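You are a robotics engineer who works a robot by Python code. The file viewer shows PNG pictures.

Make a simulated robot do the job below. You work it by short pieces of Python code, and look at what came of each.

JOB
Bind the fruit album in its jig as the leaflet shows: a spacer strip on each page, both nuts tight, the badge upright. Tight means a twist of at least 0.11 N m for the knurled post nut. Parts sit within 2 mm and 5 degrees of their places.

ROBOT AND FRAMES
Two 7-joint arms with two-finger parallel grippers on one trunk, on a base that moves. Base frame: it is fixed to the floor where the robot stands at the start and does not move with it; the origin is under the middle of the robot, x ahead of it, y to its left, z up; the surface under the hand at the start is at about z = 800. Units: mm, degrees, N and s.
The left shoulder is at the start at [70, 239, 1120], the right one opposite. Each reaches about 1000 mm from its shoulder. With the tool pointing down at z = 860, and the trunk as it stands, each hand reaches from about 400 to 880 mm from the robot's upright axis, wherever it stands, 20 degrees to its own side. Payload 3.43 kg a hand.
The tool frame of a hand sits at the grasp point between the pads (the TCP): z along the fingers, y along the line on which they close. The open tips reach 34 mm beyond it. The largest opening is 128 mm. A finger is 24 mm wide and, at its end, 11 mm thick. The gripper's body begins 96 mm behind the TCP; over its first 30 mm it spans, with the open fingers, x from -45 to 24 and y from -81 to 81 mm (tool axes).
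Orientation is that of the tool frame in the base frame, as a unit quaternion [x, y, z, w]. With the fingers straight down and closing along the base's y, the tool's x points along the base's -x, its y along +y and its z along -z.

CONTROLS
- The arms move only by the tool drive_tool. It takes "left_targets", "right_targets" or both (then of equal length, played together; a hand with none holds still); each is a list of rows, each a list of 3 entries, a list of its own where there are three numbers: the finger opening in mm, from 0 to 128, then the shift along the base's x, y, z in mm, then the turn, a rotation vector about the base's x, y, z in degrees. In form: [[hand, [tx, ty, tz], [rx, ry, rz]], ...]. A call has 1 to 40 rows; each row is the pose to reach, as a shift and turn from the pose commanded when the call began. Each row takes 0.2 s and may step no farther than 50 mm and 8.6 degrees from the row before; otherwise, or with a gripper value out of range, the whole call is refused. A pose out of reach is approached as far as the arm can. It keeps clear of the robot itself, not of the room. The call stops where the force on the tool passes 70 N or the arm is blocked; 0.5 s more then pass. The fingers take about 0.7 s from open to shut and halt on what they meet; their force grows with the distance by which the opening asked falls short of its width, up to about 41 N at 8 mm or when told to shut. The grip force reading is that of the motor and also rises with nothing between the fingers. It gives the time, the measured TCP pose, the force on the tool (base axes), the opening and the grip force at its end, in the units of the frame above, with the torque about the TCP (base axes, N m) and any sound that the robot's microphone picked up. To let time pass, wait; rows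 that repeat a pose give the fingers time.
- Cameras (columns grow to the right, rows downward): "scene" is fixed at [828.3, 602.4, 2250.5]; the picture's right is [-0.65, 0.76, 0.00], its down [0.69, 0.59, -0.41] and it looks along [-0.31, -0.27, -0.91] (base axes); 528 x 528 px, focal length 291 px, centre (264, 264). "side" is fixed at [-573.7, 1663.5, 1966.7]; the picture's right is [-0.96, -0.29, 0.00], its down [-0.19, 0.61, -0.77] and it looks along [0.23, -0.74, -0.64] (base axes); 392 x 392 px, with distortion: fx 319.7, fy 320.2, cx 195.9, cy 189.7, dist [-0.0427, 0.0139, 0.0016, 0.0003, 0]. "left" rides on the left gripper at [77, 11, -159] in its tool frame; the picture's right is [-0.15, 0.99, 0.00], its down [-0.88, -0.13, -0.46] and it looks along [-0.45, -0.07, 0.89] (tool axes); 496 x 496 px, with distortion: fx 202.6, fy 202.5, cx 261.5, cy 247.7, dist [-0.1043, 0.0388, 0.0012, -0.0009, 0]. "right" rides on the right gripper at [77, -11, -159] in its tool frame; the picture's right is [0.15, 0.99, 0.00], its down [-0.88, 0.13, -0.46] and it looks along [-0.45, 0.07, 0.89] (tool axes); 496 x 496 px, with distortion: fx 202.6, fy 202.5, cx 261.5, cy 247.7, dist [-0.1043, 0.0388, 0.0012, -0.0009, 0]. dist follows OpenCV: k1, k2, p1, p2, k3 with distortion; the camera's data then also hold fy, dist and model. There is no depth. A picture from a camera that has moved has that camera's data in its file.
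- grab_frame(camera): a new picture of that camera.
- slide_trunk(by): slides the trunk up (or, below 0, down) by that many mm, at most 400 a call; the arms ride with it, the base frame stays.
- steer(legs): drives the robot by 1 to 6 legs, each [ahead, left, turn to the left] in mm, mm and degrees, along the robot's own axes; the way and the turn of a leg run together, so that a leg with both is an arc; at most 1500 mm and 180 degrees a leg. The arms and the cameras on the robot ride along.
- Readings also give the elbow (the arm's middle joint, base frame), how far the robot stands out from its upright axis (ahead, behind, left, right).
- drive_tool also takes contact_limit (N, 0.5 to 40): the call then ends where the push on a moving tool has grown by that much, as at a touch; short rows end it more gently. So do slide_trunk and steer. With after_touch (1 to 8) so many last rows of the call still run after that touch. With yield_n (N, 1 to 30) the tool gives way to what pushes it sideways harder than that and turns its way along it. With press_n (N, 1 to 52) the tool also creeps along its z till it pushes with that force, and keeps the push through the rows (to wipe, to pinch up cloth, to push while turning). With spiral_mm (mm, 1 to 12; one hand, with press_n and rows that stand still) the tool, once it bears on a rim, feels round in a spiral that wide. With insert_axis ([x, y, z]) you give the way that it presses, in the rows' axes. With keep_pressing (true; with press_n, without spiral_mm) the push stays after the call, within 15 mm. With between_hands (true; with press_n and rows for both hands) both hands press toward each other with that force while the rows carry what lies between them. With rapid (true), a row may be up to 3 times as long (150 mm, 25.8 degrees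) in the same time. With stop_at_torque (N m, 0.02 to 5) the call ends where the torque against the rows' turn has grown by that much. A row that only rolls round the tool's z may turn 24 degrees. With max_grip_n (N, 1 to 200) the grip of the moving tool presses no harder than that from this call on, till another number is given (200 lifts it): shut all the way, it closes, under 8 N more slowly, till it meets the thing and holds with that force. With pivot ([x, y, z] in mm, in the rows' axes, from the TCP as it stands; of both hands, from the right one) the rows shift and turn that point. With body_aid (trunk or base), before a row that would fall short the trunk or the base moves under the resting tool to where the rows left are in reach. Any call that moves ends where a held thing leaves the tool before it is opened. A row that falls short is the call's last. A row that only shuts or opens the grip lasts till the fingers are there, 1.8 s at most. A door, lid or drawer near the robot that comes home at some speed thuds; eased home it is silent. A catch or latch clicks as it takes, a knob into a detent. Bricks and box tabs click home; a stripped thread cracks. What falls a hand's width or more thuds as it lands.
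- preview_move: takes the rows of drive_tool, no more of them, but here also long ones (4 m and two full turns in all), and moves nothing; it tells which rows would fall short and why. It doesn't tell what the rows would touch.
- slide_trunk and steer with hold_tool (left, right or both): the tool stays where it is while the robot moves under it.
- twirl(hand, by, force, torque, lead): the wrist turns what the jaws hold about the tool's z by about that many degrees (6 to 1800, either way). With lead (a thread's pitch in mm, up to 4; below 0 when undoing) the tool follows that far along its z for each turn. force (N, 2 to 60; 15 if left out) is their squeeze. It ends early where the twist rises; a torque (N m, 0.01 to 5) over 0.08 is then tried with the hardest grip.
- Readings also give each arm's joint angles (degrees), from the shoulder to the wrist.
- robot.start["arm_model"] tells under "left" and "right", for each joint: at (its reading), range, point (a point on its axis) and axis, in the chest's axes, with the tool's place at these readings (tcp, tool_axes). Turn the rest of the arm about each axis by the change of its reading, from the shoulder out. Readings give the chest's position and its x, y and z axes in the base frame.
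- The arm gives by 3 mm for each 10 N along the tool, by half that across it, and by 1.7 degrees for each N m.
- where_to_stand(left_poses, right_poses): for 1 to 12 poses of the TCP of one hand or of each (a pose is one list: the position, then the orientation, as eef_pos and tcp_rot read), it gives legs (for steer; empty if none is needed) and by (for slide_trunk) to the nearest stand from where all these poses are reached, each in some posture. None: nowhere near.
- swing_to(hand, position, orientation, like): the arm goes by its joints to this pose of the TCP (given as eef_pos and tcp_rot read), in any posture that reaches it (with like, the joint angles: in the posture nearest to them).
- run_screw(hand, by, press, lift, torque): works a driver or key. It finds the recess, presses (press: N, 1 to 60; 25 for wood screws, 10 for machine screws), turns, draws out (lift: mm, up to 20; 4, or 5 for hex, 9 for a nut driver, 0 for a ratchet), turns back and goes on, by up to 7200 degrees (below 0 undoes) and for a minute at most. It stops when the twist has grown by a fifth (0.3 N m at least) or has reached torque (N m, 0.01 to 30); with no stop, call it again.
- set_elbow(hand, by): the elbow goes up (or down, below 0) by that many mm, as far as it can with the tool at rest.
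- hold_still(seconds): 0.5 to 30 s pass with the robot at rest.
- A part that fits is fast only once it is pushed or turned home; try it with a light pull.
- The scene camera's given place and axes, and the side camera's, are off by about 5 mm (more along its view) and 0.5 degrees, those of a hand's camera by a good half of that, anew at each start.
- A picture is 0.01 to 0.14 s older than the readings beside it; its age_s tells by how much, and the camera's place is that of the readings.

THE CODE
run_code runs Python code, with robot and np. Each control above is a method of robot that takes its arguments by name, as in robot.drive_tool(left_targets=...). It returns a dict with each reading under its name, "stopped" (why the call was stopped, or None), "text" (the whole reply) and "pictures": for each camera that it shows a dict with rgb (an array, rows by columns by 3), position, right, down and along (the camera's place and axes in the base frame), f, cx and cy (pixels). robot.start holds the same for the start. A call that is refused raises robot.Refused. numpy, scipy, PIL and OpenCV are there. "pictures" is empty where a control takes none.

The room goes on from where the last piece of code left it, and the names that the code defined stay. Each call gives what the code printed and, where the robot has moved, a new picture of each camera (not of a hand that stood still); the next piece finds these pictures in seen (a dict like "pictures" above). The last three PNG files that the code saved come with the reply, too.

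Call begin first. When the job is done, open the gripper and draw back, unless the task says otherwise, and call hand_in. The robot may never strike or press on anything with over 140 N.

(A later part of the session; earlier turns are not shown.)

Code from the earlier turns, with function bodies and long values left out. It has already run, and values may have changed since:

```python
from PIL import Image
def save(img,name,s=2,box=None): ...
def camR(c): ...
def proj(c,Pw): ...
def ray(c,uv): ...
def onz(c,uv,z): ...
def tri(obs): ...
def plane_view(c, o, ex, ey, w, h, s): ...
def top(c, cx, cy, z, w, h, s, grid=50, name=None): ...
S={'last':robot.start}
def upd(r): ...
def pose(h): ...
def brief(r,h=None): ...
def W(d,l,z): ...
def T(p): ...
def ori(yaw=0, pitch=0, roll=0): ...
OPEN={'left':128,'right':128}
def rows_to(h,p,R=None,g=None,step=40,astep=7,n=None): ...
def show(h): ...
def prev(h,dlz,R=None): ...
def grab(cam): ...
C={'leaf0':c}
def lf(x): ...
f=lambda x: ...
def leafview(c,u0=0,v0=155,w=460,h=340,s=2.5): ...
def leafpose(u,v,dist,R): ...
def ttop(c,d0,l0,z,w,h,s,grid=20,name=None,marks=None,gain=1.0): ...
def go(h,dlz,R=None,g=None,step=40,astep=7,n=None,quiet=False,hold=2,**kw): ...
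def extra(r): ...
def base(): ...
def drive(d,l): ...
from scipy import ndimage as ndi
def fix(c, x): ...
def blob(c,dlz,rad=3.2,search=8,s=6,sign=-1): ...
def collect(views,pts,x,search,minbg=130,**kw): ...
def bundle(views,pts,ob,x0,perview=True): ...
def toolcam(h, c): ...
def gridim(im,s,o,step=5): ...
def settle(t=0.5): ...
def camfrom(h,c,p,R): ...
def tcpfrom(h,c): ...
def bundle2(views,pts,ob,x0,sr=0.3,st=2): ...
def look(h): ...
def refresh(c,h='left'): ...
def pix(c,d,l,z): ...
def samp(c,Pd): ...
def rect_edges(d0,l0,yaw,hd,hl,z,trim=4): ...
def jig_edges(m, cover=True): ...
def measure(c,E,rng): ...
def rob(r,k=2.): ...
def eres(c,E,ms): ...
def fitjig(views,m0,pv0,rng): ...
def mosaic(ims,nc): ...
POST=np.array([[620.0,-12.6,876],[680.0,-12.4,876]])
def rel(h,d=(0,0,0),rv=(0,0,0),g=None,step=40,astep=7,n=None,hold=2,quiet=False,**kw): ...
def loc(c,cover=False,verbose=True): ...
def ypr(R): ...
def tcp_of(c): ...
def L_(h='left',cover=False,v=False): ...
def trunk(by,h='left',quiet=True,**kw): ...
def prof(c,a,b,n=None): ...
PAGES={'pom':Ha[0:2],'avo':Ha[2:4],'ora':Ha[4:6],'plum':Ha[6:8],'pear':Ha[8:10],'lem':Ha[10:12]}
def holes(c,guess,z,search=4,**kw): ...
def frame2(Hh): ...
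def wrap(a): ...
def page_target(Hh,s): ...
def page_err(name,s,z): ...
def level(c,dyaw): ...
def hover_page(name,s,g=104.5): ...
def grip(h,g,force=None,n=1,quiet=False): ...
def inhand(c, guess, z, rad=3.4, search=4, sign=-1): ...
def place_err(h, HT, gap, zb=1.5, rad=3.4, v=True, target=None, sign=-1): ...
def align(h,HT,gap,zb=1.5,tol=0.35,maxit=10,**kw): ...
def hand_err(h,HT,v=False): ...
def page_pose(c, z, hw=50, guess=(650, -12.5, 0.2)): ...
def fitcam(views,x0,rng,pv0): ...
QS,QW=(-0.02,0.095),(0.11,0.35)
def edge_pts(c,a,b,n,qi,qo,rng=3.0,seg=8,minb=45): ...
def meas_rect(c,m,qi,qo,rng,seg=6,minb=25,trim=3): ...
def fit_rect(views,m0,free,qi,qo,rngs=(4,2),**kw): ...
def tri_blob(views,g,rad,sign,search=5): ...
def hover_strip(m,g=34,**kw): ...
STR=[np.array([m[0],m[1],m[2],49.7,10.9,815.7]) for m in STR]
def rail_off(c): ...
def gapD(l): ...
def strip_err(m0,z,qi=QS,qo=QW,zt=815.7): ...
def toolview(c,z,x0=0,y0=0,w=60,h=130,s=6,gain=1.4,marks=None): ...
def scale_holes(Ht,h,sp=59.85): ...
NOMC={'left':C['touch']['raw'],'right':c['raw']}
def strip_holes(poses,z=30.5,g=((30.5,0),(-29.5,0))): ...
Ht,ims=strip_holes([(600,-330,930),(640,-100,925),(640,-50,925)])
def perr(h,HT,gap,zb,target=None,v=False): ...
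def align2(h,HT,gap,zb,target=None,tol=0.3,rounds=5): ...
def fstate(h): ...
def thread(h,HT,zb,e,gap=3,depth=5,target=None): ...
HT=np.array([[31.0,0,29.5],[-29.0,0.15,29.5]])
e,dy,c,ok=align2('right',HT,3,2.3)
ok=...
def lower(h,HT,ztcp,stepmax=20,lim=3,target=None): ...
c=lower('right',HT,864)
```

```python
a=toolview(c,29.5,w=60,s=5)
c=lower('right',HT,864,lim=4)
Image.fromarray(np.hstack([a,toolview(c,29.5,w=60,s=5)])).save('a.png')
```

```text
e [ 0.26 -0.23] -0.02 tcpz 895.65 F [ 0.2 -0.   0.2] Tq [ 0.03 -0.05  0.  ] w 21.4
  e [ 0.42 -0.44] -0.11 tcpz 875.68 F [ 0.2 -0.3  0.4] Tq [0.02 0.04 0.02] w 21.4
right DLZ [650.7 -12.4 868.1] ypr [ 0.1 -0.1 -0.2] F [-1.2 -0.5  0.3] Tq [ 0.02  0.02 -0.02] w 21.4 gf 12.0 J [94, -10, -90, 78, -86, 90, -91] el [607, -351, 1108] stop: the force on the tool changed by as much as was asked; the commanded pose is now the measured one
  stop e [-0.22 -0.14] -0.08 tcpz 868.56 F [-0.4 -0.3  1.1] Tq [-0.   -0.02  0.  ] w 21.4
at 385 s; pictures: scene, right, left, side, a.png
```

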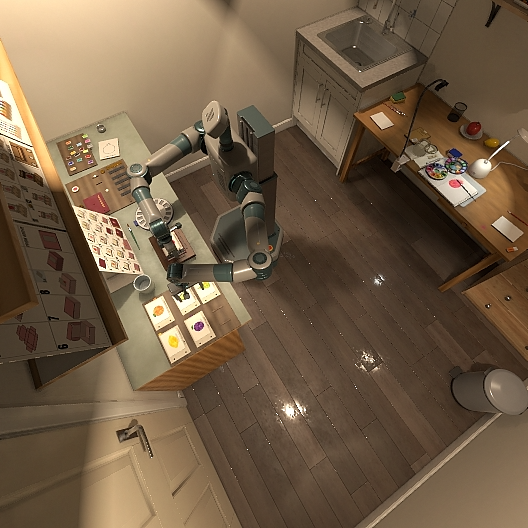

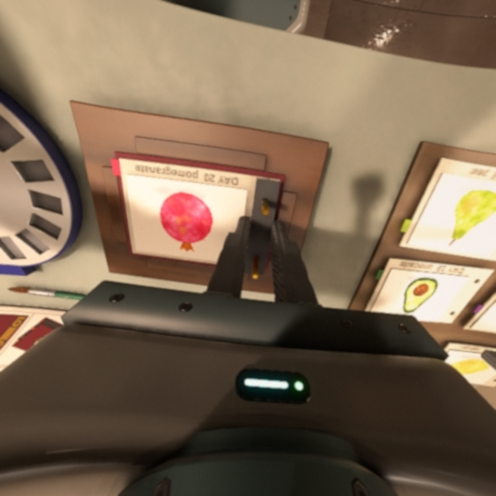

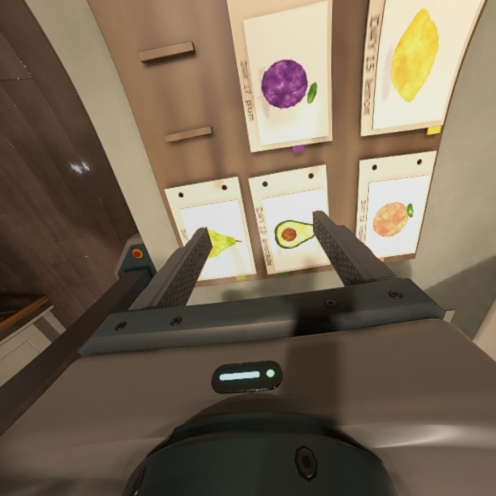

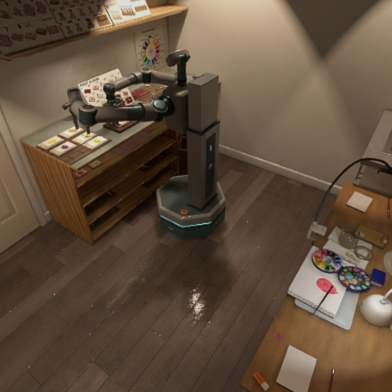

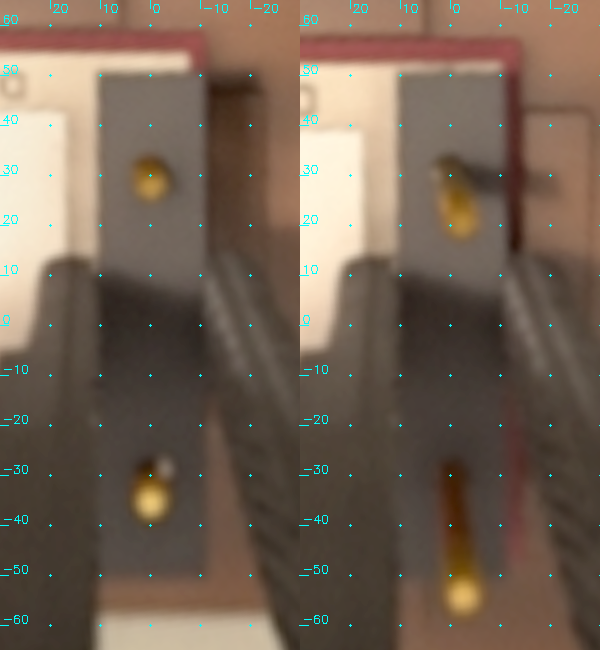

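```python
trunk(0.8,'right'); grip('right',28,n=3)
trunk(55,'right'); go('right',(660,-40,930),ori(0),g=100,quiet=True); settle()
c=loc(look('right'))
ttop(c,650,-60,834,160,150,5,grid=10,name='a.png')
print(S['last']['chest position'])
```

```text
right DLZ [651.  -12.3 868.4] ypr [ 0.1 -0.1 -0.2] F [ 0.  -0.8 -0.7] Tq [0.04 0.01 0.  ] w 28.2 gf 0.2 J [94, -10, -90, 78, -86, 90, -91] el [606, -352, 1107] stop: None
 loc [-0.01  0.01  0.01  0.28 -0.27 -1.  ] 0:-0.08(19) 1:-0.16(27) 2:-0.00(18) 3:0.12(21) tcp [658.   -40.77 931.59] [0.21 0.15 0.18]
[55.6, -246.2, 1137.5]
at 390 s; pictures: scene, right, left, side, a.png
```

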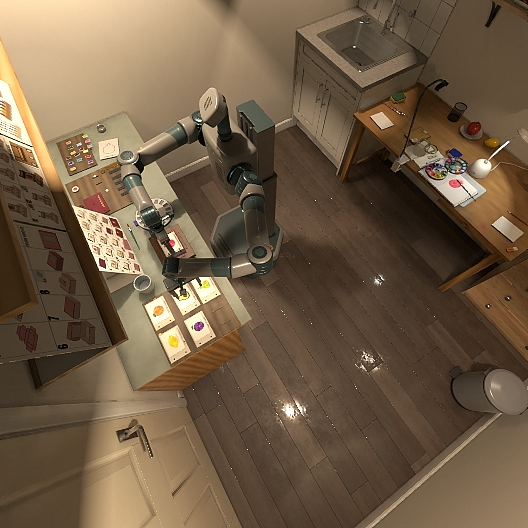

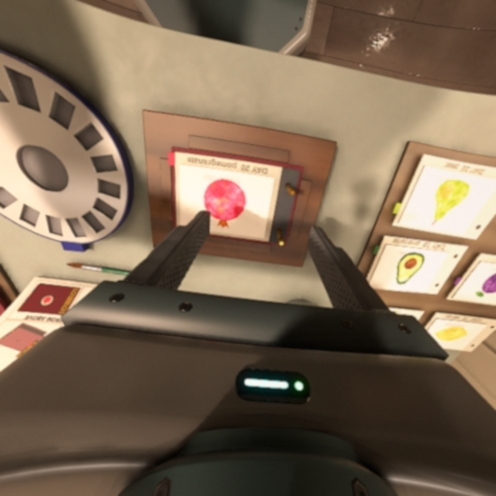

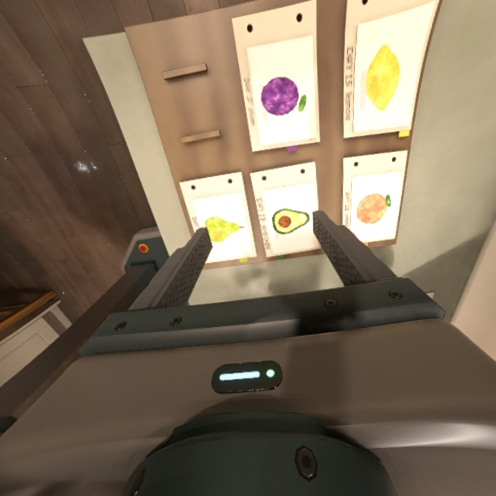

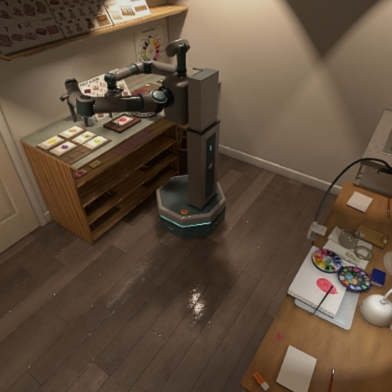

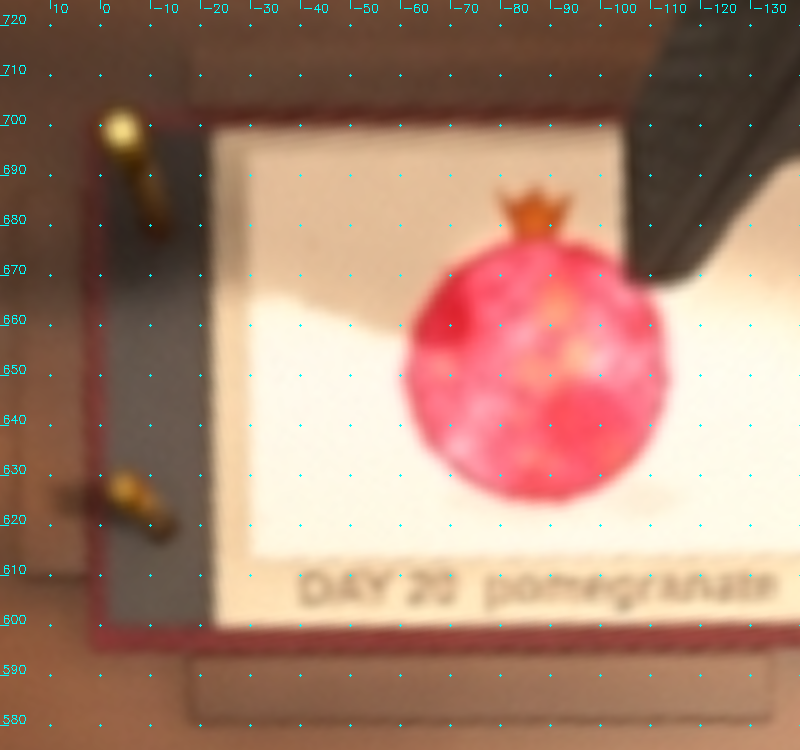

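```python
def home_trunk(z=1112):
    dz=z-S['last']['chest position'][2]
    if abs(dz)>8: trunk(dz)
def park(h):
    if h=='right': go('right',(700,-540,985),ori(0),quiet=True)
    else: go('left',(680,260,985),ori(-90),quiet=True)
def pick_page(name,s=68,g=103.6):
    t,yaw,sp=page_target(PAGES[name],s)
    go('left',(t[0],t[1],940),ori(yaw),g=g,quiet=True)
    go('left',(t[0],t[1],868),ori(yaw),step=20,quiet=True); rel('left',(0,0,-2),n=4,quiet=True)
    e,dy,c=page_err(name,s,857); rel('left',e,level(c,dy),n=4,quiet=True)
    for i in range(5):
        es=[]
        for by in (1.5,-1.5):
            trunk(by); e,dy,c=page_err(name,s,857); es.append(np.append(e+[0,0,max(by,0)],dy))
        est=np.mean(es,0)
        if abs(est[0])<0.45 and abs(est[1])<1.2 and abs(est[3])<0.4: break
        rel('left',est[:3]*0.9,level(c,est[3])*0.7,n=4,quiet=True)
    r=trunk(-10.2+est[2],contact_limit=2.5)
    if r['stopped']: return None
    e,dy,c=page_err(name,s,857); zg=857-e[2]
    grip('left',90,15,n=3)
    trunk(10); settle(); c=look('left')
    B,cc=inhand(c,[(s,-30),(s,30)],zg-816.8); HT=np.array([b['t'] for b in B]); print('HT',HT.round(2).tolist(),fstate('left'))
    p=T(c['tcp']); go('left',(p[0],p[1],945),ori(yaw),step=20,quiet=True)
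    return HT
def page_tilt(c,z):
    # width of the held page seen at two stations tells its tilt
    _,cc=inhand(c,[],z); out=[]
    for x in (55,-55):
        w=[]
        for sg in (1,-1):
            o=np.arange(-4,4.01,0.1); Pd=np.zeros((7,len(o),3)); Pd[...,0]=x+np.linspace(-4,4,7)[:,None]; Pd[...,1]=sg*(50+o); Pd[...,2]=-z
            v=samp(cc,Pd).mean(0)[:,1]; g=-ndi.gaussian_filter1d(v,5,order=1); w.append(50+o[np.argmax(g[8:-8])+8])
        out.append(sum(w))
    return np.round(out,1)
go('right',(660,-60,985),ori(0),quiet=True); park('right'); home_trunk()
HT=pick_page('avo')
```

```text
err [  2.06   0.87 -10.03] yaw -0.03 ypr [-87.98   0.26   0.11] sp 59.76 z 866.6 867.4 r [np.float64(3.4), np.float64(3.4)]
 err [ 0.98 -0.59 -2.05] yaw 0.02 ypr [-87.92   0.27   0.1 ] sp 59.85 z 858.8 859.3 r [np.float64(3.4), np.float64(3.5)]
 err [ 0.53  0.04 -0.81] yaw 0.04 ypr [-87.97   0.24   0.11] sp 59.81 z 857.5 858.1 r [np.float64(3.4), np.float64(3.5)]
 err [-0.5   0.9  -0.61] yaw 0.01 ypr [-88.02  -0.4   -0.09] sp 59.75 z 857.2 858.0 r [np.float64(3.4), np.float64(3.4)]
 err [-0.17  0.33  0.91] yaw 0.01 ypr [-87.97  -0.47  -0.06] sp 59.79 z 855.7 856.4 r [np.float64(3.4), np.float64(3.4)]
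 err [-0.43  0.72  9.46] yaw 0.03 ypr [-87.96  -0.41  -0.08] sp 59.96 z 847.5 847.6 r [np.float64(3.4), np.float64(3.5)]
left DLZ [718.8 225.3 846.5] ypr [-88.   -0.4  -0.1] F [0.5 0.8 0.8] Tq [-0.01 -0.04 -0.03] w 99.4 gf 12.1 J [107, 60, -118, 97, -83, 77, 126] el [426, 375, 1160] stop: None
HT [[68.51, -30.01, 30.74], [68.57, 29.84, 30.74]] F [ 0.4 -0.2 -0.6] Tq [-0.03  0.    0.01] w 99.4
left DLZ [719.3 225.8 943.7] ypr [-88.   -0.    0.2] F [-0.6  0.6 -0.3] Tq [ 0.02 -0.    0.  ] w 90.1 gf 0.1 J [114, 60, -114, 96, -79, 86, 124] el [417, 380, 1195] stop: stopped in row 7 (left hand): the held thing left the tool; the commanded pose is now the measured one
   > stopped in row 7 (left hand): the held thing left the tool; the commanded pose is now the measured one
at 413 s; pictures: scene, right, left, side
```

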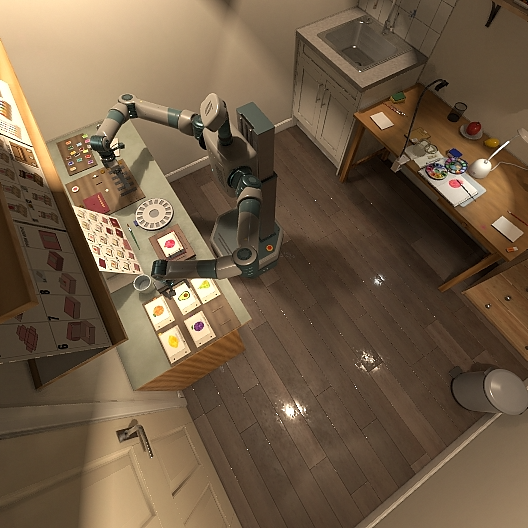

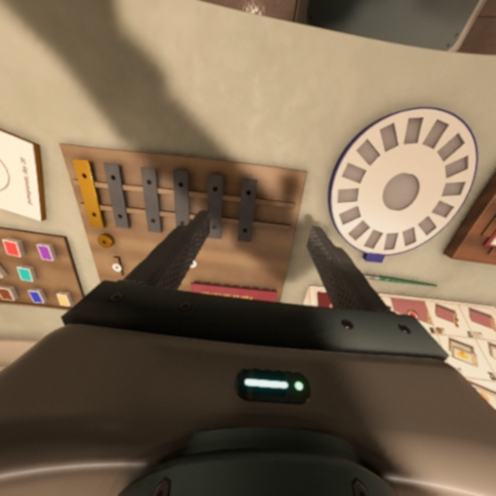

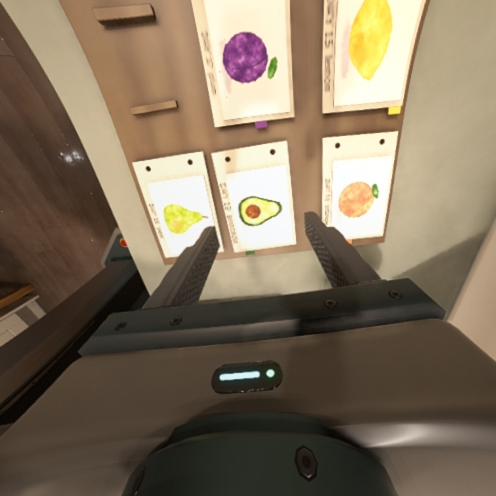

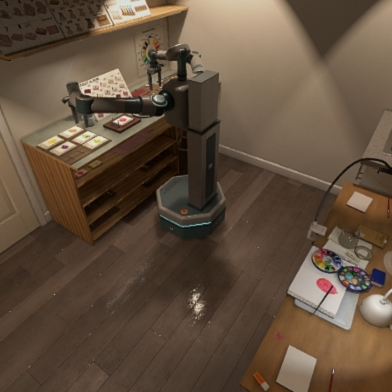

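```python
print(S['last']['text'])
grip('left',104,quiet=True); go('left',(720,230,900),ori(-90),quiet=True); settle(); c=look('left')
ttop(c,720,235,817,220,260,4,grid=10,name='a.png')
```

```text
time_s: 413.3
left_eef_pos: [753.9, -0.9, 943.7]
left_tcp_rot: [0.796, 0.605, 0.001, 0.001]
left_force: [-0.4, 0.8, -0.3]
left_mean force: [-0.79, 0.33, 0.94]
left_torque: [0.02, -0.01, 0.0]
left_grip_width: 90.1
left_gripper_force: 0.1
left_joint angles: [114.5, 60.5, -114.1, 95.8, -78.8, 86.0, 124.5]
left_elbow: [511.5, 236.8, 1195.4]
right_eef_pos: [503.5, -724.9, 958.5]
right_tcp_rot: [0.154, 0.988, -0.001, -0.002]
right_force: [-0.3, 0.4, 0.5]
right_mean force: [0.33, 0.07, -0.04]
right_torque: [-0.03, 0.0, 0.01]
right_grip_width: 100.4
right_gripper_force: 0.0
right_joint angles: [96.0, 54.0, -84.9, 106.7, -83.8, 98.6, -126.4]
right_elbow: [212.9, -890.8, 1143.5]
left joints allow a turn about the tool's z of: [290.0, -50.0]
trunk travel left (down, up): [-592.0, 348.0]
robot x, y, heading: [51.0, -246.4, -17.1]
stands out: [663.0, 299.0, 679.0, 642.0]
chest position: [54.7, -247.3, 1110.0]
chest axes: [[0.9541, -0.2996, -0.0039], [0.2996, 0.9541, -0.0003], [0.0038, -0.0009, 1.0]]
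stopped in row 7 (left hand): the held thing left the tool; the commanded pose is now the measured one
at 415 s; pictures: scene, left, side, a.png
```

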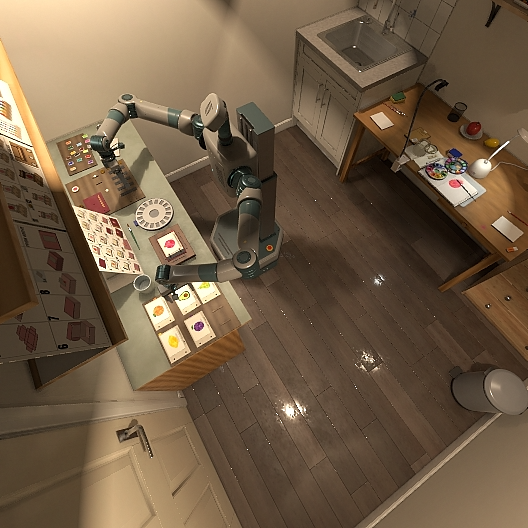

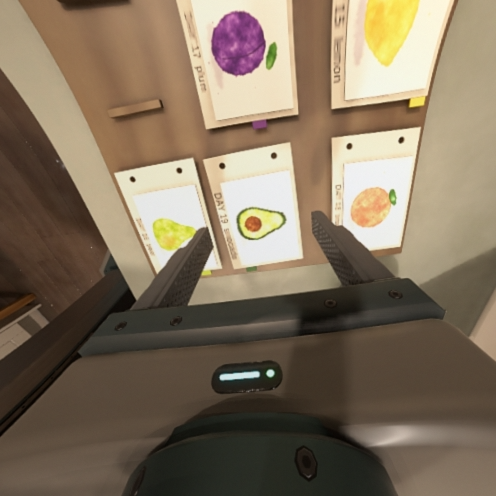

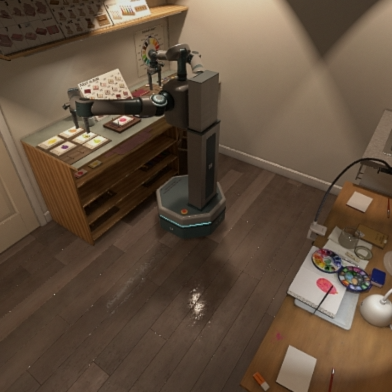

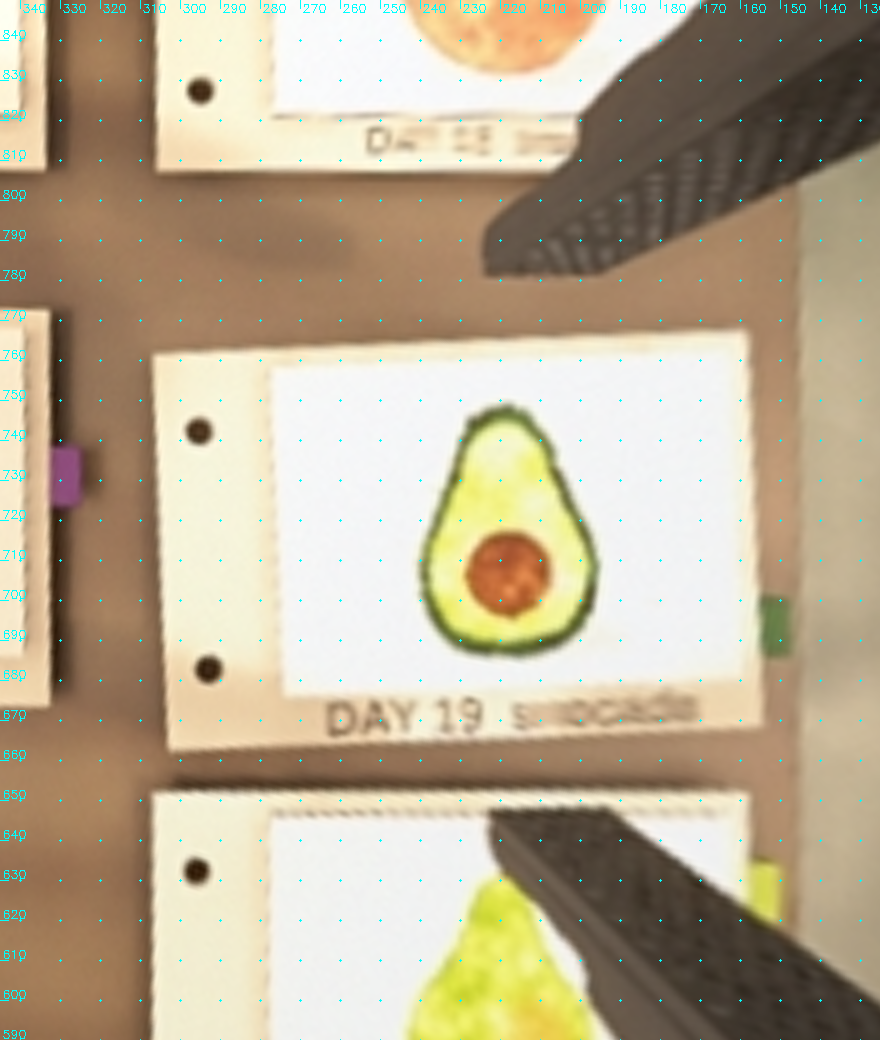

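```python
B=holes(c,[(682.5,293),(742,295)],816.8); PAGES['avo']=np.array([b['p'] for b in B]); print(PAGES['avo'].round(1))
def approach_page(name,s,g,dz):
    t,yaw,sp=page_target(PAGES[name],s)
    p=T(pose('left')[0])
    if np.hypot(p[0]-t[0],p[1]-t[1])>80: go('left',(t[0],t[1],940),ori(yaw),g=g,quiet=True)
    go('left',(t[0],t[1],868),ori(yaw),g=g,step=20,quiet=True); rel('left',(0,0,-2),n=4,quiet=True)
    e,dy,c=page_err(name,s,857); rel('left',e,level(c,dy),n=4,quiet=True)
    for i in range(5):
        es=[]
        for by in (1.5,-1.5):
            trunk(by); e,dy,c=page_err(name,s,857); es.append(np.append(e+[0,0,max(by,0)],dy))
        est=np.mean(es,0)
        if abs(est[0])<0.45 and abs(est[1])<1.2 and abs(est[3])<0.4: break
        rel('left',est[:3]*0.9,level(c,est[3])*0.7,n=4,quiet=True)
    r=trunk(-dz+est[2],contact_limit=2.5)
    if r['stopped']: return None
    e,dy,c=page_err(name,s,857); return 857-e[2],yaw
def page_err(name,s,z):
    settle(); c=look('left'); B=holes(c,PAGES[name],816.8); Hh=np.array([b['p'] for b in B])
    t,yaw,sp=page_target(Hh,s); p=T(c['tcp']); a=ypr(c['R'])
    zz=816.8+(T(c['position'])[2]-816.8)*(59.85/sp)-(T(c['position'])[2]-p[2])
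    e=np.array([t[0]-p[0],t[1]-p[1],z-(p[2]+zz)/2]); dy=wrap(yaw-a[0])
    print(' err',e.round(2),dy.round(2),'pr',a[1:].round(2),'z',p[2].round(1),zz.round(1))
    return e,dy,c
res=approach_page('avo',115,103.6,13)
if res:
    grip('left',90,25,n=3)
    rel('left',(8,0,0),n=8,contact_limit=4)
    grip('left',108,n=3); trunk(25); settle(); c=look('left')
    B=holes(c,PAGES['avo']+[8,0,0],816.8); PAGES['avo']=np.array([b['p'] for b in B]); print(PAGES['avo'].round(1))
    ttop(c,720,235,817,220,260,3,grid=10,name='a.png')
```

```text
[[682.6 292.9 816.8]
 [742.2 295.3 816.8]]
 err [-1.36  0.42 -8.32] 0.32 pr [-0.05 -0.13] z 865.3 865.3
 err [ 0.54 -1.36 -1.17] -0.07 pr [0.18 0.28] z 858.2 858.2
 err [ 0.09 -0.67  0.04] -0.09 pr [0.18 0.29] z 856.9 857.1
 err [ 0.55 -1.02 13.2 ] -0.07 pr [0.19 0.28] z 843.6 844.0
left DLZ [717.5 180.7 842.5] ypr [-87.6   0.    0.3] F [ 0.3  0.5 -0.5] Tq [ 0.   -0.01  0.02] w 98.9 gf 22.3 J [107, 57, -117, 100, -83, 76, 132] el [442, 367, 1161] stop: None
left DLZ [727.1 179.5 844.4] ypr [-87.6   0.1   0.2] F [-0.2  0.3 -0.2] Tq [ 0.01 -0.02 -0.02] w 98.9 gf 22.4 J [107, 56, -117, 98, -83, 76, 131] el [446, 360, 1159] stop: None
left DLZ [726.6 179.4 844.4] ypr [-87.6   0.1   0.2] F [-0.6 -0.3  0.4] Tq [-0.04  0.01  0.  ] w 108.2 gf 0.1 J [107, 56, -117, 99, -83, 76, 131] el [446, 360, 1159] stop: None
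[[691.4 292.4 816.8]
 [751.2 294.7 816.8]]
at 430 s; pictures: scene, right, left, side, a.png
```

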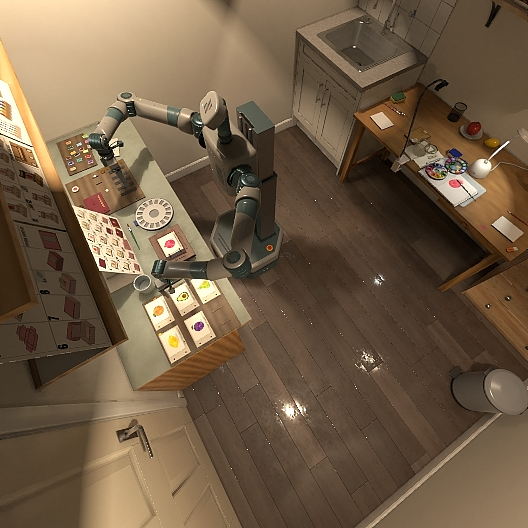

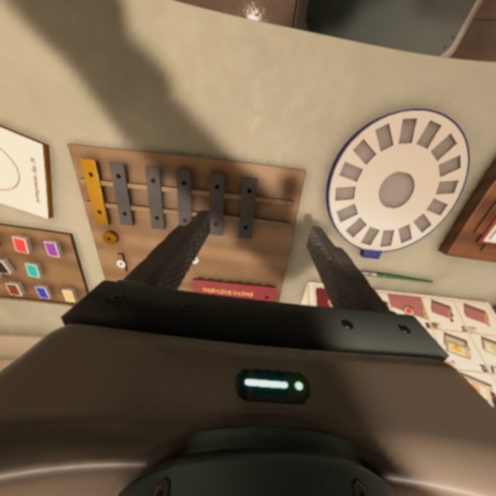

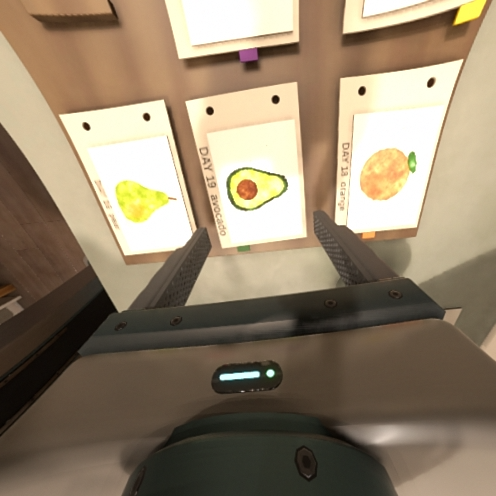

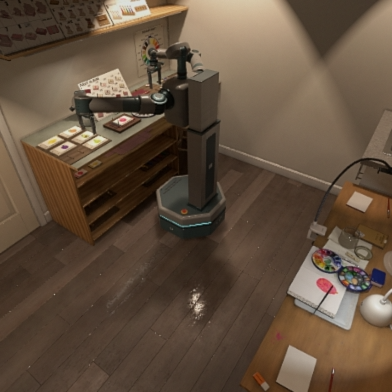

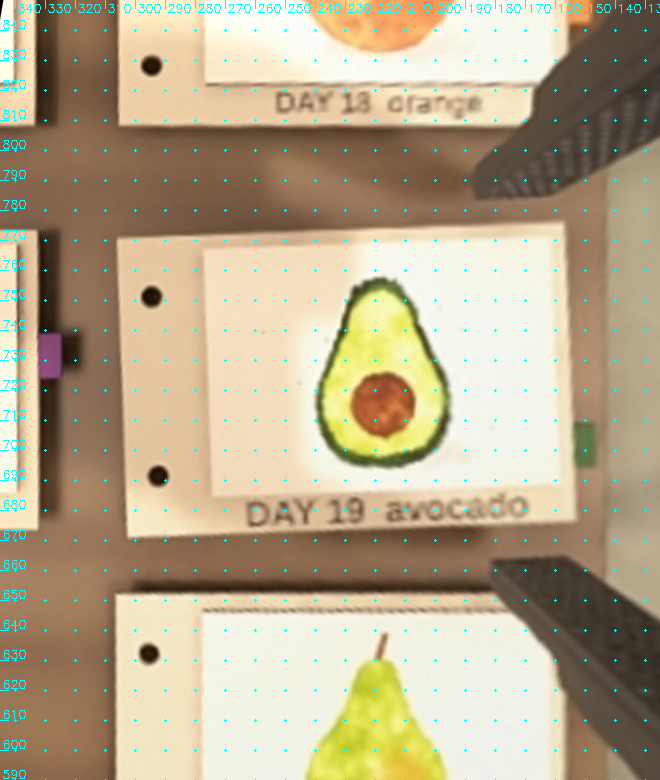

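```python
def page_in_hand(s,z):
    settle(); c=look('left'); B,cc=inhand(c,[(s,-30),(s,30)],z); HT=np.array([b['t'] for b in B])
    print('  HT',HT[:,:2].round(2).tolist(),'z by spacing',scale_holes(HT,'left')[0,2].round(2),'widths',page_tilt(c,z-0.5),fstate('left'),S['last']['left_gripper_force'])
    return HT,c
def pick_page(name,s=67,g=106):
    res=approach_page(name,s,g,13.3)
    if not res: return None
    zg,yaw=res; z=zg-816.8
    grip('left',90,25,n=3,quiet=True); page_in_hand(s,z)
    trunk(13.3); HT,c=page_in_hand(s,z)
    return HT,yaw
HT,yaw=pick_page('avo')
settle(4); page_in_hand(67,HT[0,2])
rel('left',(0,0,12),n=6,quiet=True); page_in_hand(67,HT[0,2])
rel('left',(0,0,-12),n=1,quiet=True); page_in_hand(67,HT[0,2])
rel('left',(0,0,15),n=1,quiet=True); HT,c=page_in_hand(67,HT[0,2])
```

```text
err [ 1.89  0.53 -9.  ] 0.22 pr [-0.08  0.19] z 865.7 866.3
 err [-1.05 -0.07 -0.97] -0.19 pr [0.   0.01] z 857.7 858.2
 err [-0.59  0.01  0.62] -0.23 pr [0.   0.11] z 855.8 856.9
 err [-1.18 -1.15 -2.2 ] -0.21 pr [0.02 0.06] z 858.8 859.6
 err [-0.99 -0.71 -0.25] -0.19 pr [-0.    0.04] z 857.2 857.3
 err [ 0.82  0.61 -1.18] 0.33 pr [-0.28 -0.24] z 858.2 858.1
 err [ 0.4   0.36 -0.25] 0.26 pr [-0.26 -0.33] z 857.4 857.1
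 err [-1.03 -0.22 -1.89] 0.23 pr [-0.05 -0.01] z 859.1 858.7
 err [-0.8  -0.87  0.34] 0.3 pr [-0.08 -0.03] z 856.3 857.0
 err [ 0.54  0.12 -0.83] -0.22 pr [ 0.03 -0.06] z 857.8 857.8
 err [1.   0.21 0.48] -0.21 pr [-0.02 -0.04] z 856.2 856.8
 err [ 0.05  0.21 12.57] -0.12 pr [ 0.01 -0.08] z 844.4 844.5
  HT [[67.24, -29.76], [67.18, 30.13]] z by spacing 27.5 widths [99.6 99.6] F [0.1 0.  0.5] Tq [ 0.03 -0.01 -0.01] w 99.1 24.2
  HT [[67.16, -29.76], [67.11, 30.09]] z by spacing 27.63 widths [99.5 99.5] F [ 0.   0.2 -0.1] Tq [-0.01  0.02  0.02] w 99.1 24.4
  HT [[67.15, -29.76], [67.12, 30.08]] z by spacing 27.64 widths [99.5 99.5] F [-0.3 -0.7 -0.3] Tq [ 0.03 -0.01  0.03] w 99.1 24.7
  HT [[67.21, -29.78], [67.2, 30.1]] z by spacing 27.51 widths [99.6 99.6] F [-0.1  0.1 -0.2] Tq [ 0.02 -0.02  0.  ] w 99.1 24.4
  HT [[67.18, -29.76], [67.14, 30.09]] z by spacing 27.63 widths [99.5 99.6] F [ 0.   0.1 -0.5] Tq [ 0.02  0.02 -0.01] w 99.1 24.4
  HT [[67.2, -29.78], [67.18, 30.11]] z by spacing 27.51 widths [99.5 99.5] F [-0.2 -0.1 -0.1] Tq [ 0.    0.   -0.02] w 99.1 24.2
at 466 s; pictures: scene, left, side
```

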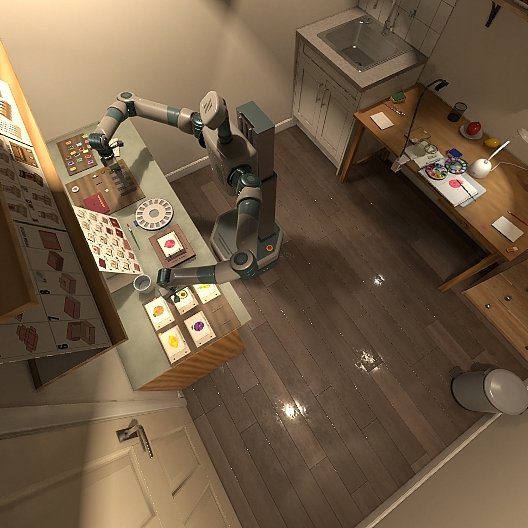

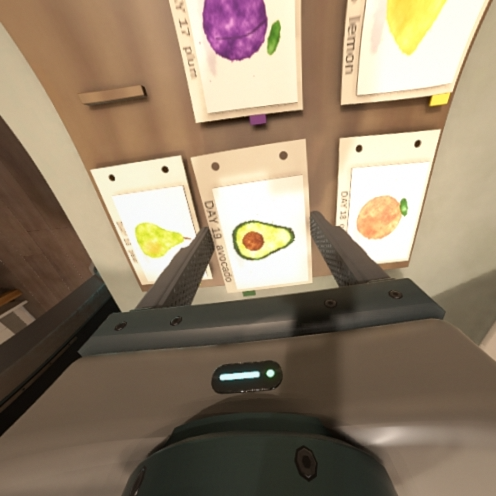

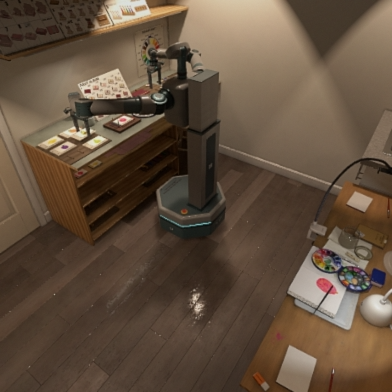

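```python
p=T(c['tcp']); go('left',(p[0],p[1],935),ori(yaw),step=10,quiet=True)
go('left',(650,-79.7,930),ori(-89.8),step=15)
HT,c=page_in_hand(67,HT[0,2])
def canon(h,d=(0,0,0),rv=(0,0,0),off=(0,0,8),offr=(0,0,0),n=5,hold=3,**kw):
    d,rv,off,offr=[np.asarray(v,float) for v in (d,rv,off,offr)]
    seq=[(d+off,rv+offr)]*2+[(d+off*(1-i/n),rv+offr*(1-i/n)) for i in range(1,n+1)]+[(d,rv)]*hold
    rows=[[float(OPEN[h]),list(map(float,W(*a))),list(map(float,W(*b)))] for a,b in seq]
    r=upd(robot.drive_tool(**{h+'_targets':rows},**kw))
    if r['stopped'] or 'out of reach' in r['text']: show(h); extra(r)
    return r
for off,offr in (((0,0,8),(0,0,0)),((4,4,4),(0,0,1.0))):
    cum=np.zeros(3); print(off)
    for d in ((0,0,0),(0,0,0),(0.5,0,0),(-1,0,0),(0.5,0.5,0),(0,-1,0),(0,0.5,0)):
        canon('left',d,off=off,offr=offr); cum+=d
        e,dy,c,mid=perr('left',HT,3,1.5); print((e+cum).round(2),round(dy,2),ypr(c['R']).round(2))
```

```text
left DLZ [648.  -79.1 929.7] ypr [-89.5   0.    0.4] F [ 0.1 -0.4 -0.3] Tq [-0.03 -0.02 -0.04] w 99.1 gf 24.2 J [111, 34, -110, 117, -78, 76, 169] el [544, 233, 1243] stop: None
  HT [[67.2, -29.65], [67.07, 30.15]] z by spacing 27.78 widths [99.3 99.6] F [ 0.1 -0.3 -0.1] Tq [ 0.01 -0.03 -0.03] w 99.1 24.0
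(0, 0, 8)
[  0.59  -0.91 -21.74] -0.18 [-89.51   0.04   0.36]
[  0.39  -0.15 -21.97] -0.2 [-89.49  -0.02   0.33]
[ -0.71   0.4  -21.43] -0.14 [-89.54   0.     0.31]
[ -0.27  -0.76 -21.51] -0.23 [-89.46   0.     0.39]
[ -0.61  -0.82 -21.83] -0.27 [-89.42   0.02   0.35]
[ -0.7   -0.66 -21.3 ] -0.22 [-89.47  -0.     0.37]
[  0.35  -0.73 -21.53] -0.21 [-89.48  -0.02   0.36]
(4, 4, 4)
[ -0.42  -0.22 -21.11] 0.11 [-89.79  -0.06   0.14]
[ -0.82   0.01 -21.59] 0.08 [-89.77  -0.25  -0.07]
[  0.48  -0.63 -21.46] 0.15 [-89.83  -0.08   0.34]
[ -0.23  -0.89 -21.9 ] 0.09 [-89.77  -0.22   0.1 ]
[ -0.7   -1.22 -21.9 ] 0.07 [-89.76  -0.05   0.46]
[ -0.16  -0.01 -21.44] 0.11 [-89.79  -0.2    0.3 ]
[ -0.66  -0.62 -21.03] 0.02 [-89.7   -0.18   0.3 ]
at 511 s; pictures: scene, left, side
```

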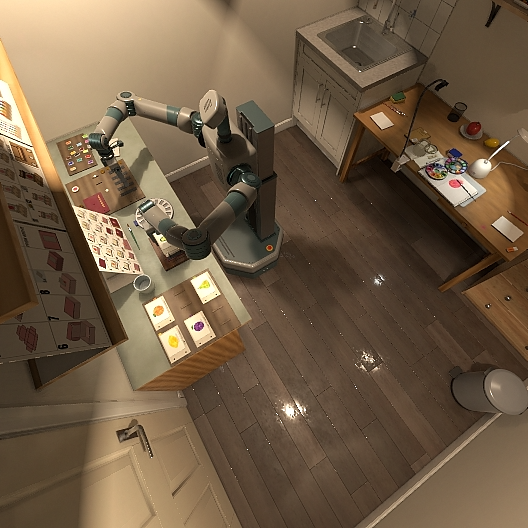

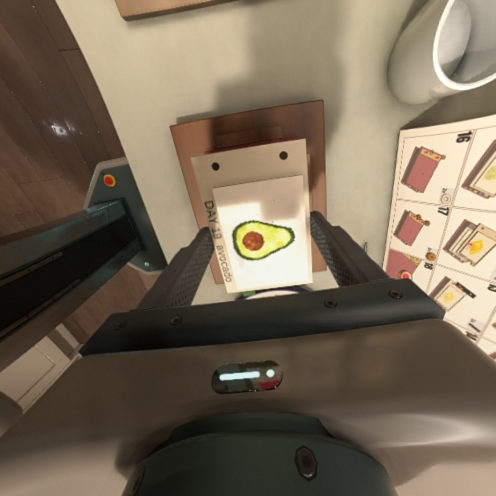

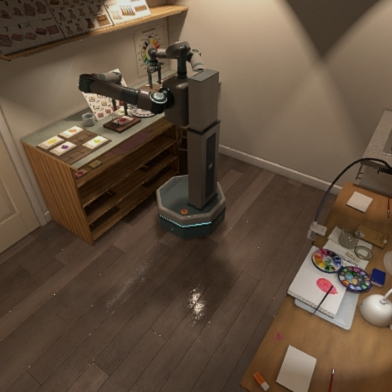

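```python
def place_page(HT,n):
    e,dy,c,ok=align2('left',HT,3,1.5)
    if not ok: print('not aligned'); return False
    ok,c=thread('left',HT,1.5,e)
    if not ok: return False
    S['thr']=toolview(c,HT[0,2],x0=HT[0,0],w=90,h=30,s=6)
    zt=867.3+4.5*(n-2)
    c=lower('left',HT,zt,lim=4)
    if T(c['tcp'])[2]>zt+2: c=lower('left',HT,zt,lim=4)
    print('widths',page_tilt(c,HT[0,2]-0.5))
    return T(c['tcp'])[2]<zt+2
def release_page(n):
    grip('left',106,n=3,quiet=True)
    trunk(52); settle(); c=loc(look('left'))
    z=831.5+4.5*(n-1); page_pose(c,z)
    im=ttop(c,650,-76,z,190,130,4,grid=10)
    return im
ok=place_page(HT,2); print(ok)
if ok: im=release_page(2); Image.fromarray(im).save('a.png')
```

```text
loc [ 0.04  0.02 -0.    0.25 -0.66 -0.61] 0:0.01(19) 1:-0.00(21) 2:-0.06(21) 3:-0.29(3) tcp [650.62 -79.13 928.99] [-89.71  -0.18   0.3 ]
  arm [ 0.2   1.07 -2.66] 0.07
  last [[-0.36, -0.92, 0.56, 0.01], [0.12, 0.17, -0.16, 0.07]] est [-0.12 -0.38  0.2   0.04] ypr [-89.75   0.13  -0.03]
  last [[0.05, -0.23, -0.23, 0.09], [0.66, 0.72, 0.25, 0.07]] est [0.22 0.15 0.01 0.07] ypr [-89.76   0.14  -0.06]
  last [[-0.25, -0.05, 1.18, 0.0], [-0.38, 0.03, 0.43, 0.06]] est [-0.16 -0.    0.41  0.05] ypr [-89.74   0.13  -0.01]
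  in [-0.13  0.53  5.1 ] 0.02 F [-0.1  0.1 -0.6] Tq [ 0.01 -0.01  0.02] w 99.1
  e [-0.14  0.53] 0.02 tcpz 900.04 F [-0.1 -0.3 -0.2] Tq [ 0.03  0.01 -0.02] w 99.1
left DLZ [650.2 -80.5 892.7] ypr [-89.7   0.1  -0.1] F [0. 0. 0.] Tq [ 0.02 -0.04  0.01] w 99.1 gf 24.1 J [109, 34, -112, 116, -80, 73, 169] el [548, 230, 1222] stop: the force on the tool changed by as much as was asked; the commanded pose is now the measured one
  stop e [-0.21  0.25] 0.01 tcpz 893.82 F [ 0.5 -0.2 -0.8] Tq [ 0.01 -0.01 -0.04] w 99.1
  e [-0.2   0.29] 0.02 tcpz 893.9 F [ 0.1  0.2 -0. ] Tq [-0.01 -0.    0.02] w 99.1
  e [-0.3  -0.02] 0.0 tcpz 874.0 F [-0.  -0.1 -0.3] Tq [-0.03  0.01  0.  ] w 99.1
  e [-0.21  0.68] 0.06 tcpz 866.99 F [ 0.3  0.5 -0.5] Tq [ 0.05  0.02 -0.01] w 99.1
widths [100.6  98.9]
True
 loc [ 0.01 -0.   -0.01 -0.4  -0.4  -0.39] 0:0.14(20) 1:0.06(22) 2:-0.08(21) 3:-0.04(21) tcp [650.36 -80.44 919.22] [-89.76   0.05  -0.07]
centre D 650.2 width 100.33 yaw [0.32 0.14]
at 536 s; pictures: scene, right, left, side, a.png
```

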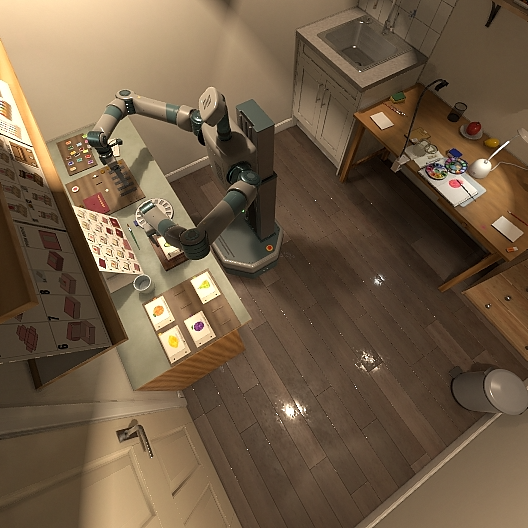

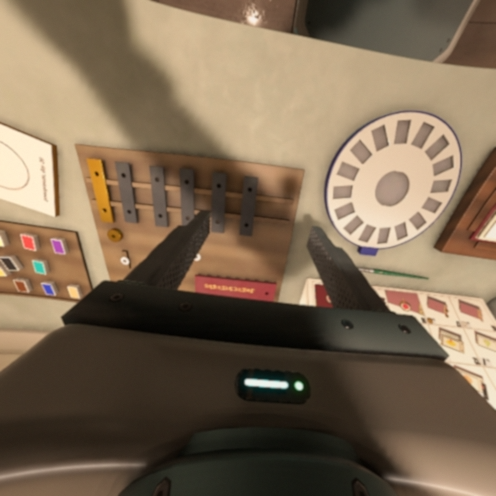

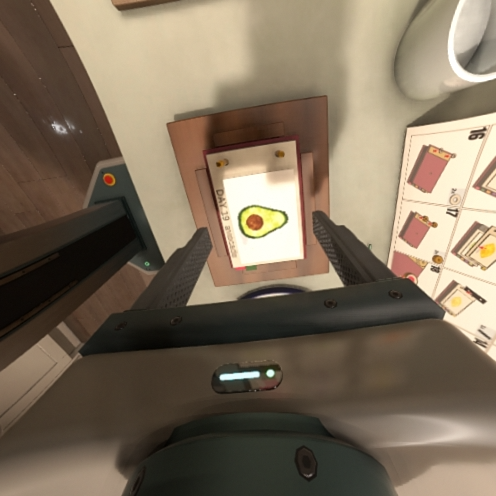

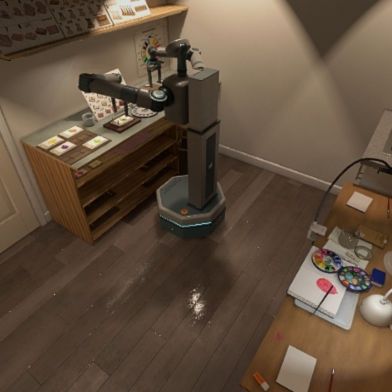

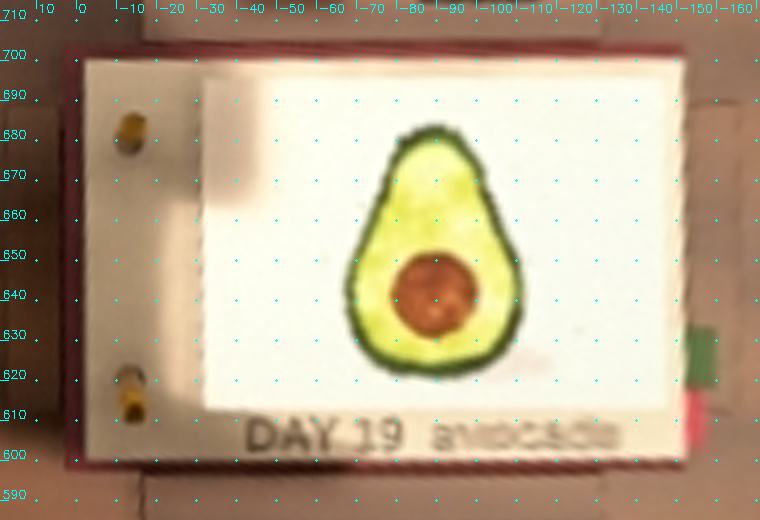

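```python
def pick_strip(m,zg=844.6,g=34,force=25,**kw):
    go('right',(m[0],m[1],930),ori(m[2]),g=g,quiet=True)
    go('right',(gapD(m[1]),m[1],866),ori(m[2]),step=20,quiet=True); rel('right',(0,0,-3),n=4,quiet=True)
    e,dy,c=strip_err(m,855,**kw); rel('right',e,level(c,dy),n=4,quiet=True)
    for i in range(5):
        es=[]
        for by in (1.5,-1.5):
            trunk(by,'right'); e,dy,c=strip_err(m,855,**kw); es.append(np.append(e+[0,0,max(by,0)],dy))
        est=np.mean(es,0)
        if abs(est[0])<0.7 and abs(est[1])<0.8 and abs(est[3])<0.6: break
        rel('right',est[:3]*0.6,level(c,est[3])*0.6,n=4,quiet=True)
    r=trunk(zg-855+est[2],'right',contact_limit=2.5)
    e,dy,c=strip_err(m,855,**kw); z=855-e[2]
    if r['stopped'] and z>846: return None
    grip('right',10,force,n=3)
    trunk(855-zg,'right'); p=T(c['tcp'])
    go('right',(p[0],p[1],930),ori(m[2]),step=12,quiet=True)
    return z
def strip_err(m0,z,qi=QS,qo=QW,zt=816.0):
    settle(); c=look('right'); m=np.array(m0,float); m[5]=zt
    m,MS=fit_rect([c],m,[0,1,2],qi,qo,rngs=(3.5,2)); p=T(c['tcp']); a=ypr(c['R'])
    off=gapD(m0[1])-m0[0]
    e=np.array([m[0]+off-p[0],m[1]-p[1],z-p[2]]); dy=m[2]-a[0]
    print(' err',e.round(2),dy.round(2),'strip',m[:3].round(1),[len(u) for k,u in MS[0]])
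    return e,dy,c
def strip_holes(zg,x0,poses=((600,-330,930),(640,-52,925)),ztop=816.0):
    z=zg-ztop; g=((30+x0,0),(-30+x0,0)); acc=[[],[]]; ims=[]
    for p in poses:
        go('right',p,ori(0.2),step=20,quiet=True); settle(); c=look('right'); ims.append(toolview(c,z,w=40,s=4))
        for sg in (1,-1):
            B,cc=inhand(c,g,z,sign=sg,search=3)
            for k,b in enumerate(B):
                if b and b['con']>25 and b['rs']<0.15*b['con'] and 2.6<b['r']<3.9: acc[k].append(np.append(b['t'],b['con']))
    print([np.round(a,2).tolist() for a in acc])
    S['ims']=np.hstack(ims)
    Ht=np.array([np.average(np.array(a)[:,:3],0,np.array(a)[:,3]**2) for a in acc]); Hs=scale_holes(Ht,'right',60.1); Hs=(Hs+Ht)/2+0.25*(Hs-Ht)
    print('raw',Ht.round(2).tolist(),'scaled',Hs.round(2).tolist())
    return Hs,zg-814.4-Hs[0,2]
def place_strip(HT,zb,zt):
    go('right',(650+(HT[0,0]+HT[1,0])/2,-12.5,876+12+HT[0,2]),ori(0.2),n=5,quiet=True)
    e,dy,c,ok=align2('right',HT,3,zb)
    if not ok: print('not aligned'); return False
    ok,c=thread('right',HT,zb,e)
    if not ok: return False
    S['thr']=toolview(c,HT[0,2],w=40,s=4)
    c=lower('right',HT,zt,lim=4)
    if T(c['tcp'])[2]>zt+2: c=lower('right',HT,zt,lim=4)
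    return T(c['tcp'])[2]<zt+2
def release_strip(z):
    grip('right',28,n=3,quiet=True)
    trunk(55,'right'); go('right',(660,-40,932),ori(0),g=100,quiet=True); settle()
    c=loc(look('right')); return ttop(c,650,-60,z,160,130,4,grid=10)
go('left',(650,-80,985),ori(-90),quiet=True); park('left'); home_trunk()
zg=pick_strip(STR[1]); print(zg)
if zg:
    HT,zb=strip_holes(zg,gapD(STR[1][1])-STR[1][0]); print(zb)
    ok=place_strip(HT,zb,869.3+4.5); print(ok)
    if ok: im=release_strip(838.5); Image.fromarray(np.hstack([S['ims'],S['thr'],im])).save('a.png')
```

```text
err [-2.08 -0.77 -9.56] -0.36 strip [ 714.7 -560.     1.7] [2, 2, 4, 8]
 err [ 0.87  0.24 -1.52] 0.49 strip [ 714.6 -559.5    2. ] [2, 2, 5, 7]
 err [ 0.47  0.78 -0.72] 0.08 strip [ 715.  -560.5    1.6] [2, 2, 7, 9]
right DLZ [ 713.6 -558.7  845.4] ypr [1.6 0.1 0.1] F [ 2.  -0.5 -0.4] Tq [ 0.01 -0.07  0.  ] w 34.3 gf 0.0 J [88, 55, -89, 104, -92, 89, -132] el [466, -793, 1090] stop: the force on the tool changed by as much as was asked; the commanded pose is now the measured one
 err [0.67 0.24 9.65] 0.38 strip [ 714.5 -559.8    1.9] [2, 2, 7, 7]
right DLZ [ 713.3 -558.9  845.9] ypr [1.5 0.2 0. ] F [ 1.7 -0.2 -0.8] Tq [-0.02 -0.08 -0.03] w 20.9 gf 24.1 J [88, 55, -89, 105, -92, 89, -132] el [462, -793, 1088] stop: None
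845.3544218372131
[[[29.45, -0.08, 29.35, 125.33], [29.43, -0.04, 29.35, 146.0]], [[-29.84, 0.12, 29.35, 113.0]]]
raw [[29.44, -0.06, 29.35], [-29.84, 0.12, 29.35]] scaled [[28.95, 0.06, 31.27], [-30.95, 0.24, 31.27]]
-0.3192079622139872
 loc [-0.02  0.04 -0.02  0.78 -0.16  0.12] 0:-0.11(18) 1:-0.04(27) 2:0.12(15) 3:0.15(21) tcp [648.17 -13.87 919.22] [-0.01  0.04 -0.2 ]
  arm [-0.83  0.39 -3.32] 0.06
  last [[0.52, 0.07, 0.15, 0.01], [0.85, -0.75, -0.22, 0.07]] est [ 0.69 -0.34 -0.03  0.04] ypr [-0.05 -0.36  0.08]
  last [[0.23, -0.28, 0.47, 0.08], [0.29, 0.54, -0.05, 0.06]] est [0.16 0.08 0.13 0.06] ypr [-0.05 -0.42  0.15]
  in [0.19 0.32 4.7 ] 0.01 F [-0.1 -0.   0.1] Tq [ 0.02  0.01 -0.01] w 20.9
  e [0.19 0.25] 0.01 tcpz 902.2 F [-0.1  0.1 -0.3] Tq [-0.    0.01 -0.02] w 20.9
  e [ 0.64 -0.08] 0.0 tcpz 881.55 F [ 0.6  0.3 -0.2] Tq [0.01 0.03 0.  ] w 20.9
  e [ 0.91 -0.22] 0.01 tcpz 874.49 F [-0.2  0.1 -0.3] Tq [ 0.02 -0.03  0.01] w 20.9
  e [-0.82  0.11] 0.03 tcpz 873.32 F [ 0.1 -0.2 -0.2] Tq [-0.02  0.   -0.01] w 20.9
True
 loc [-0.02  0.   -0.01 -0.14 -0.12  0.16] 0:-0.02(19) 1:-0.09(27) 2:0.04(19) 3:0.17(21) tcp [661.15 -40.56 932.93] [-0.06 -0.18  0.14]
at 588 s; pictures: scene, right, left, side, a.png
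```

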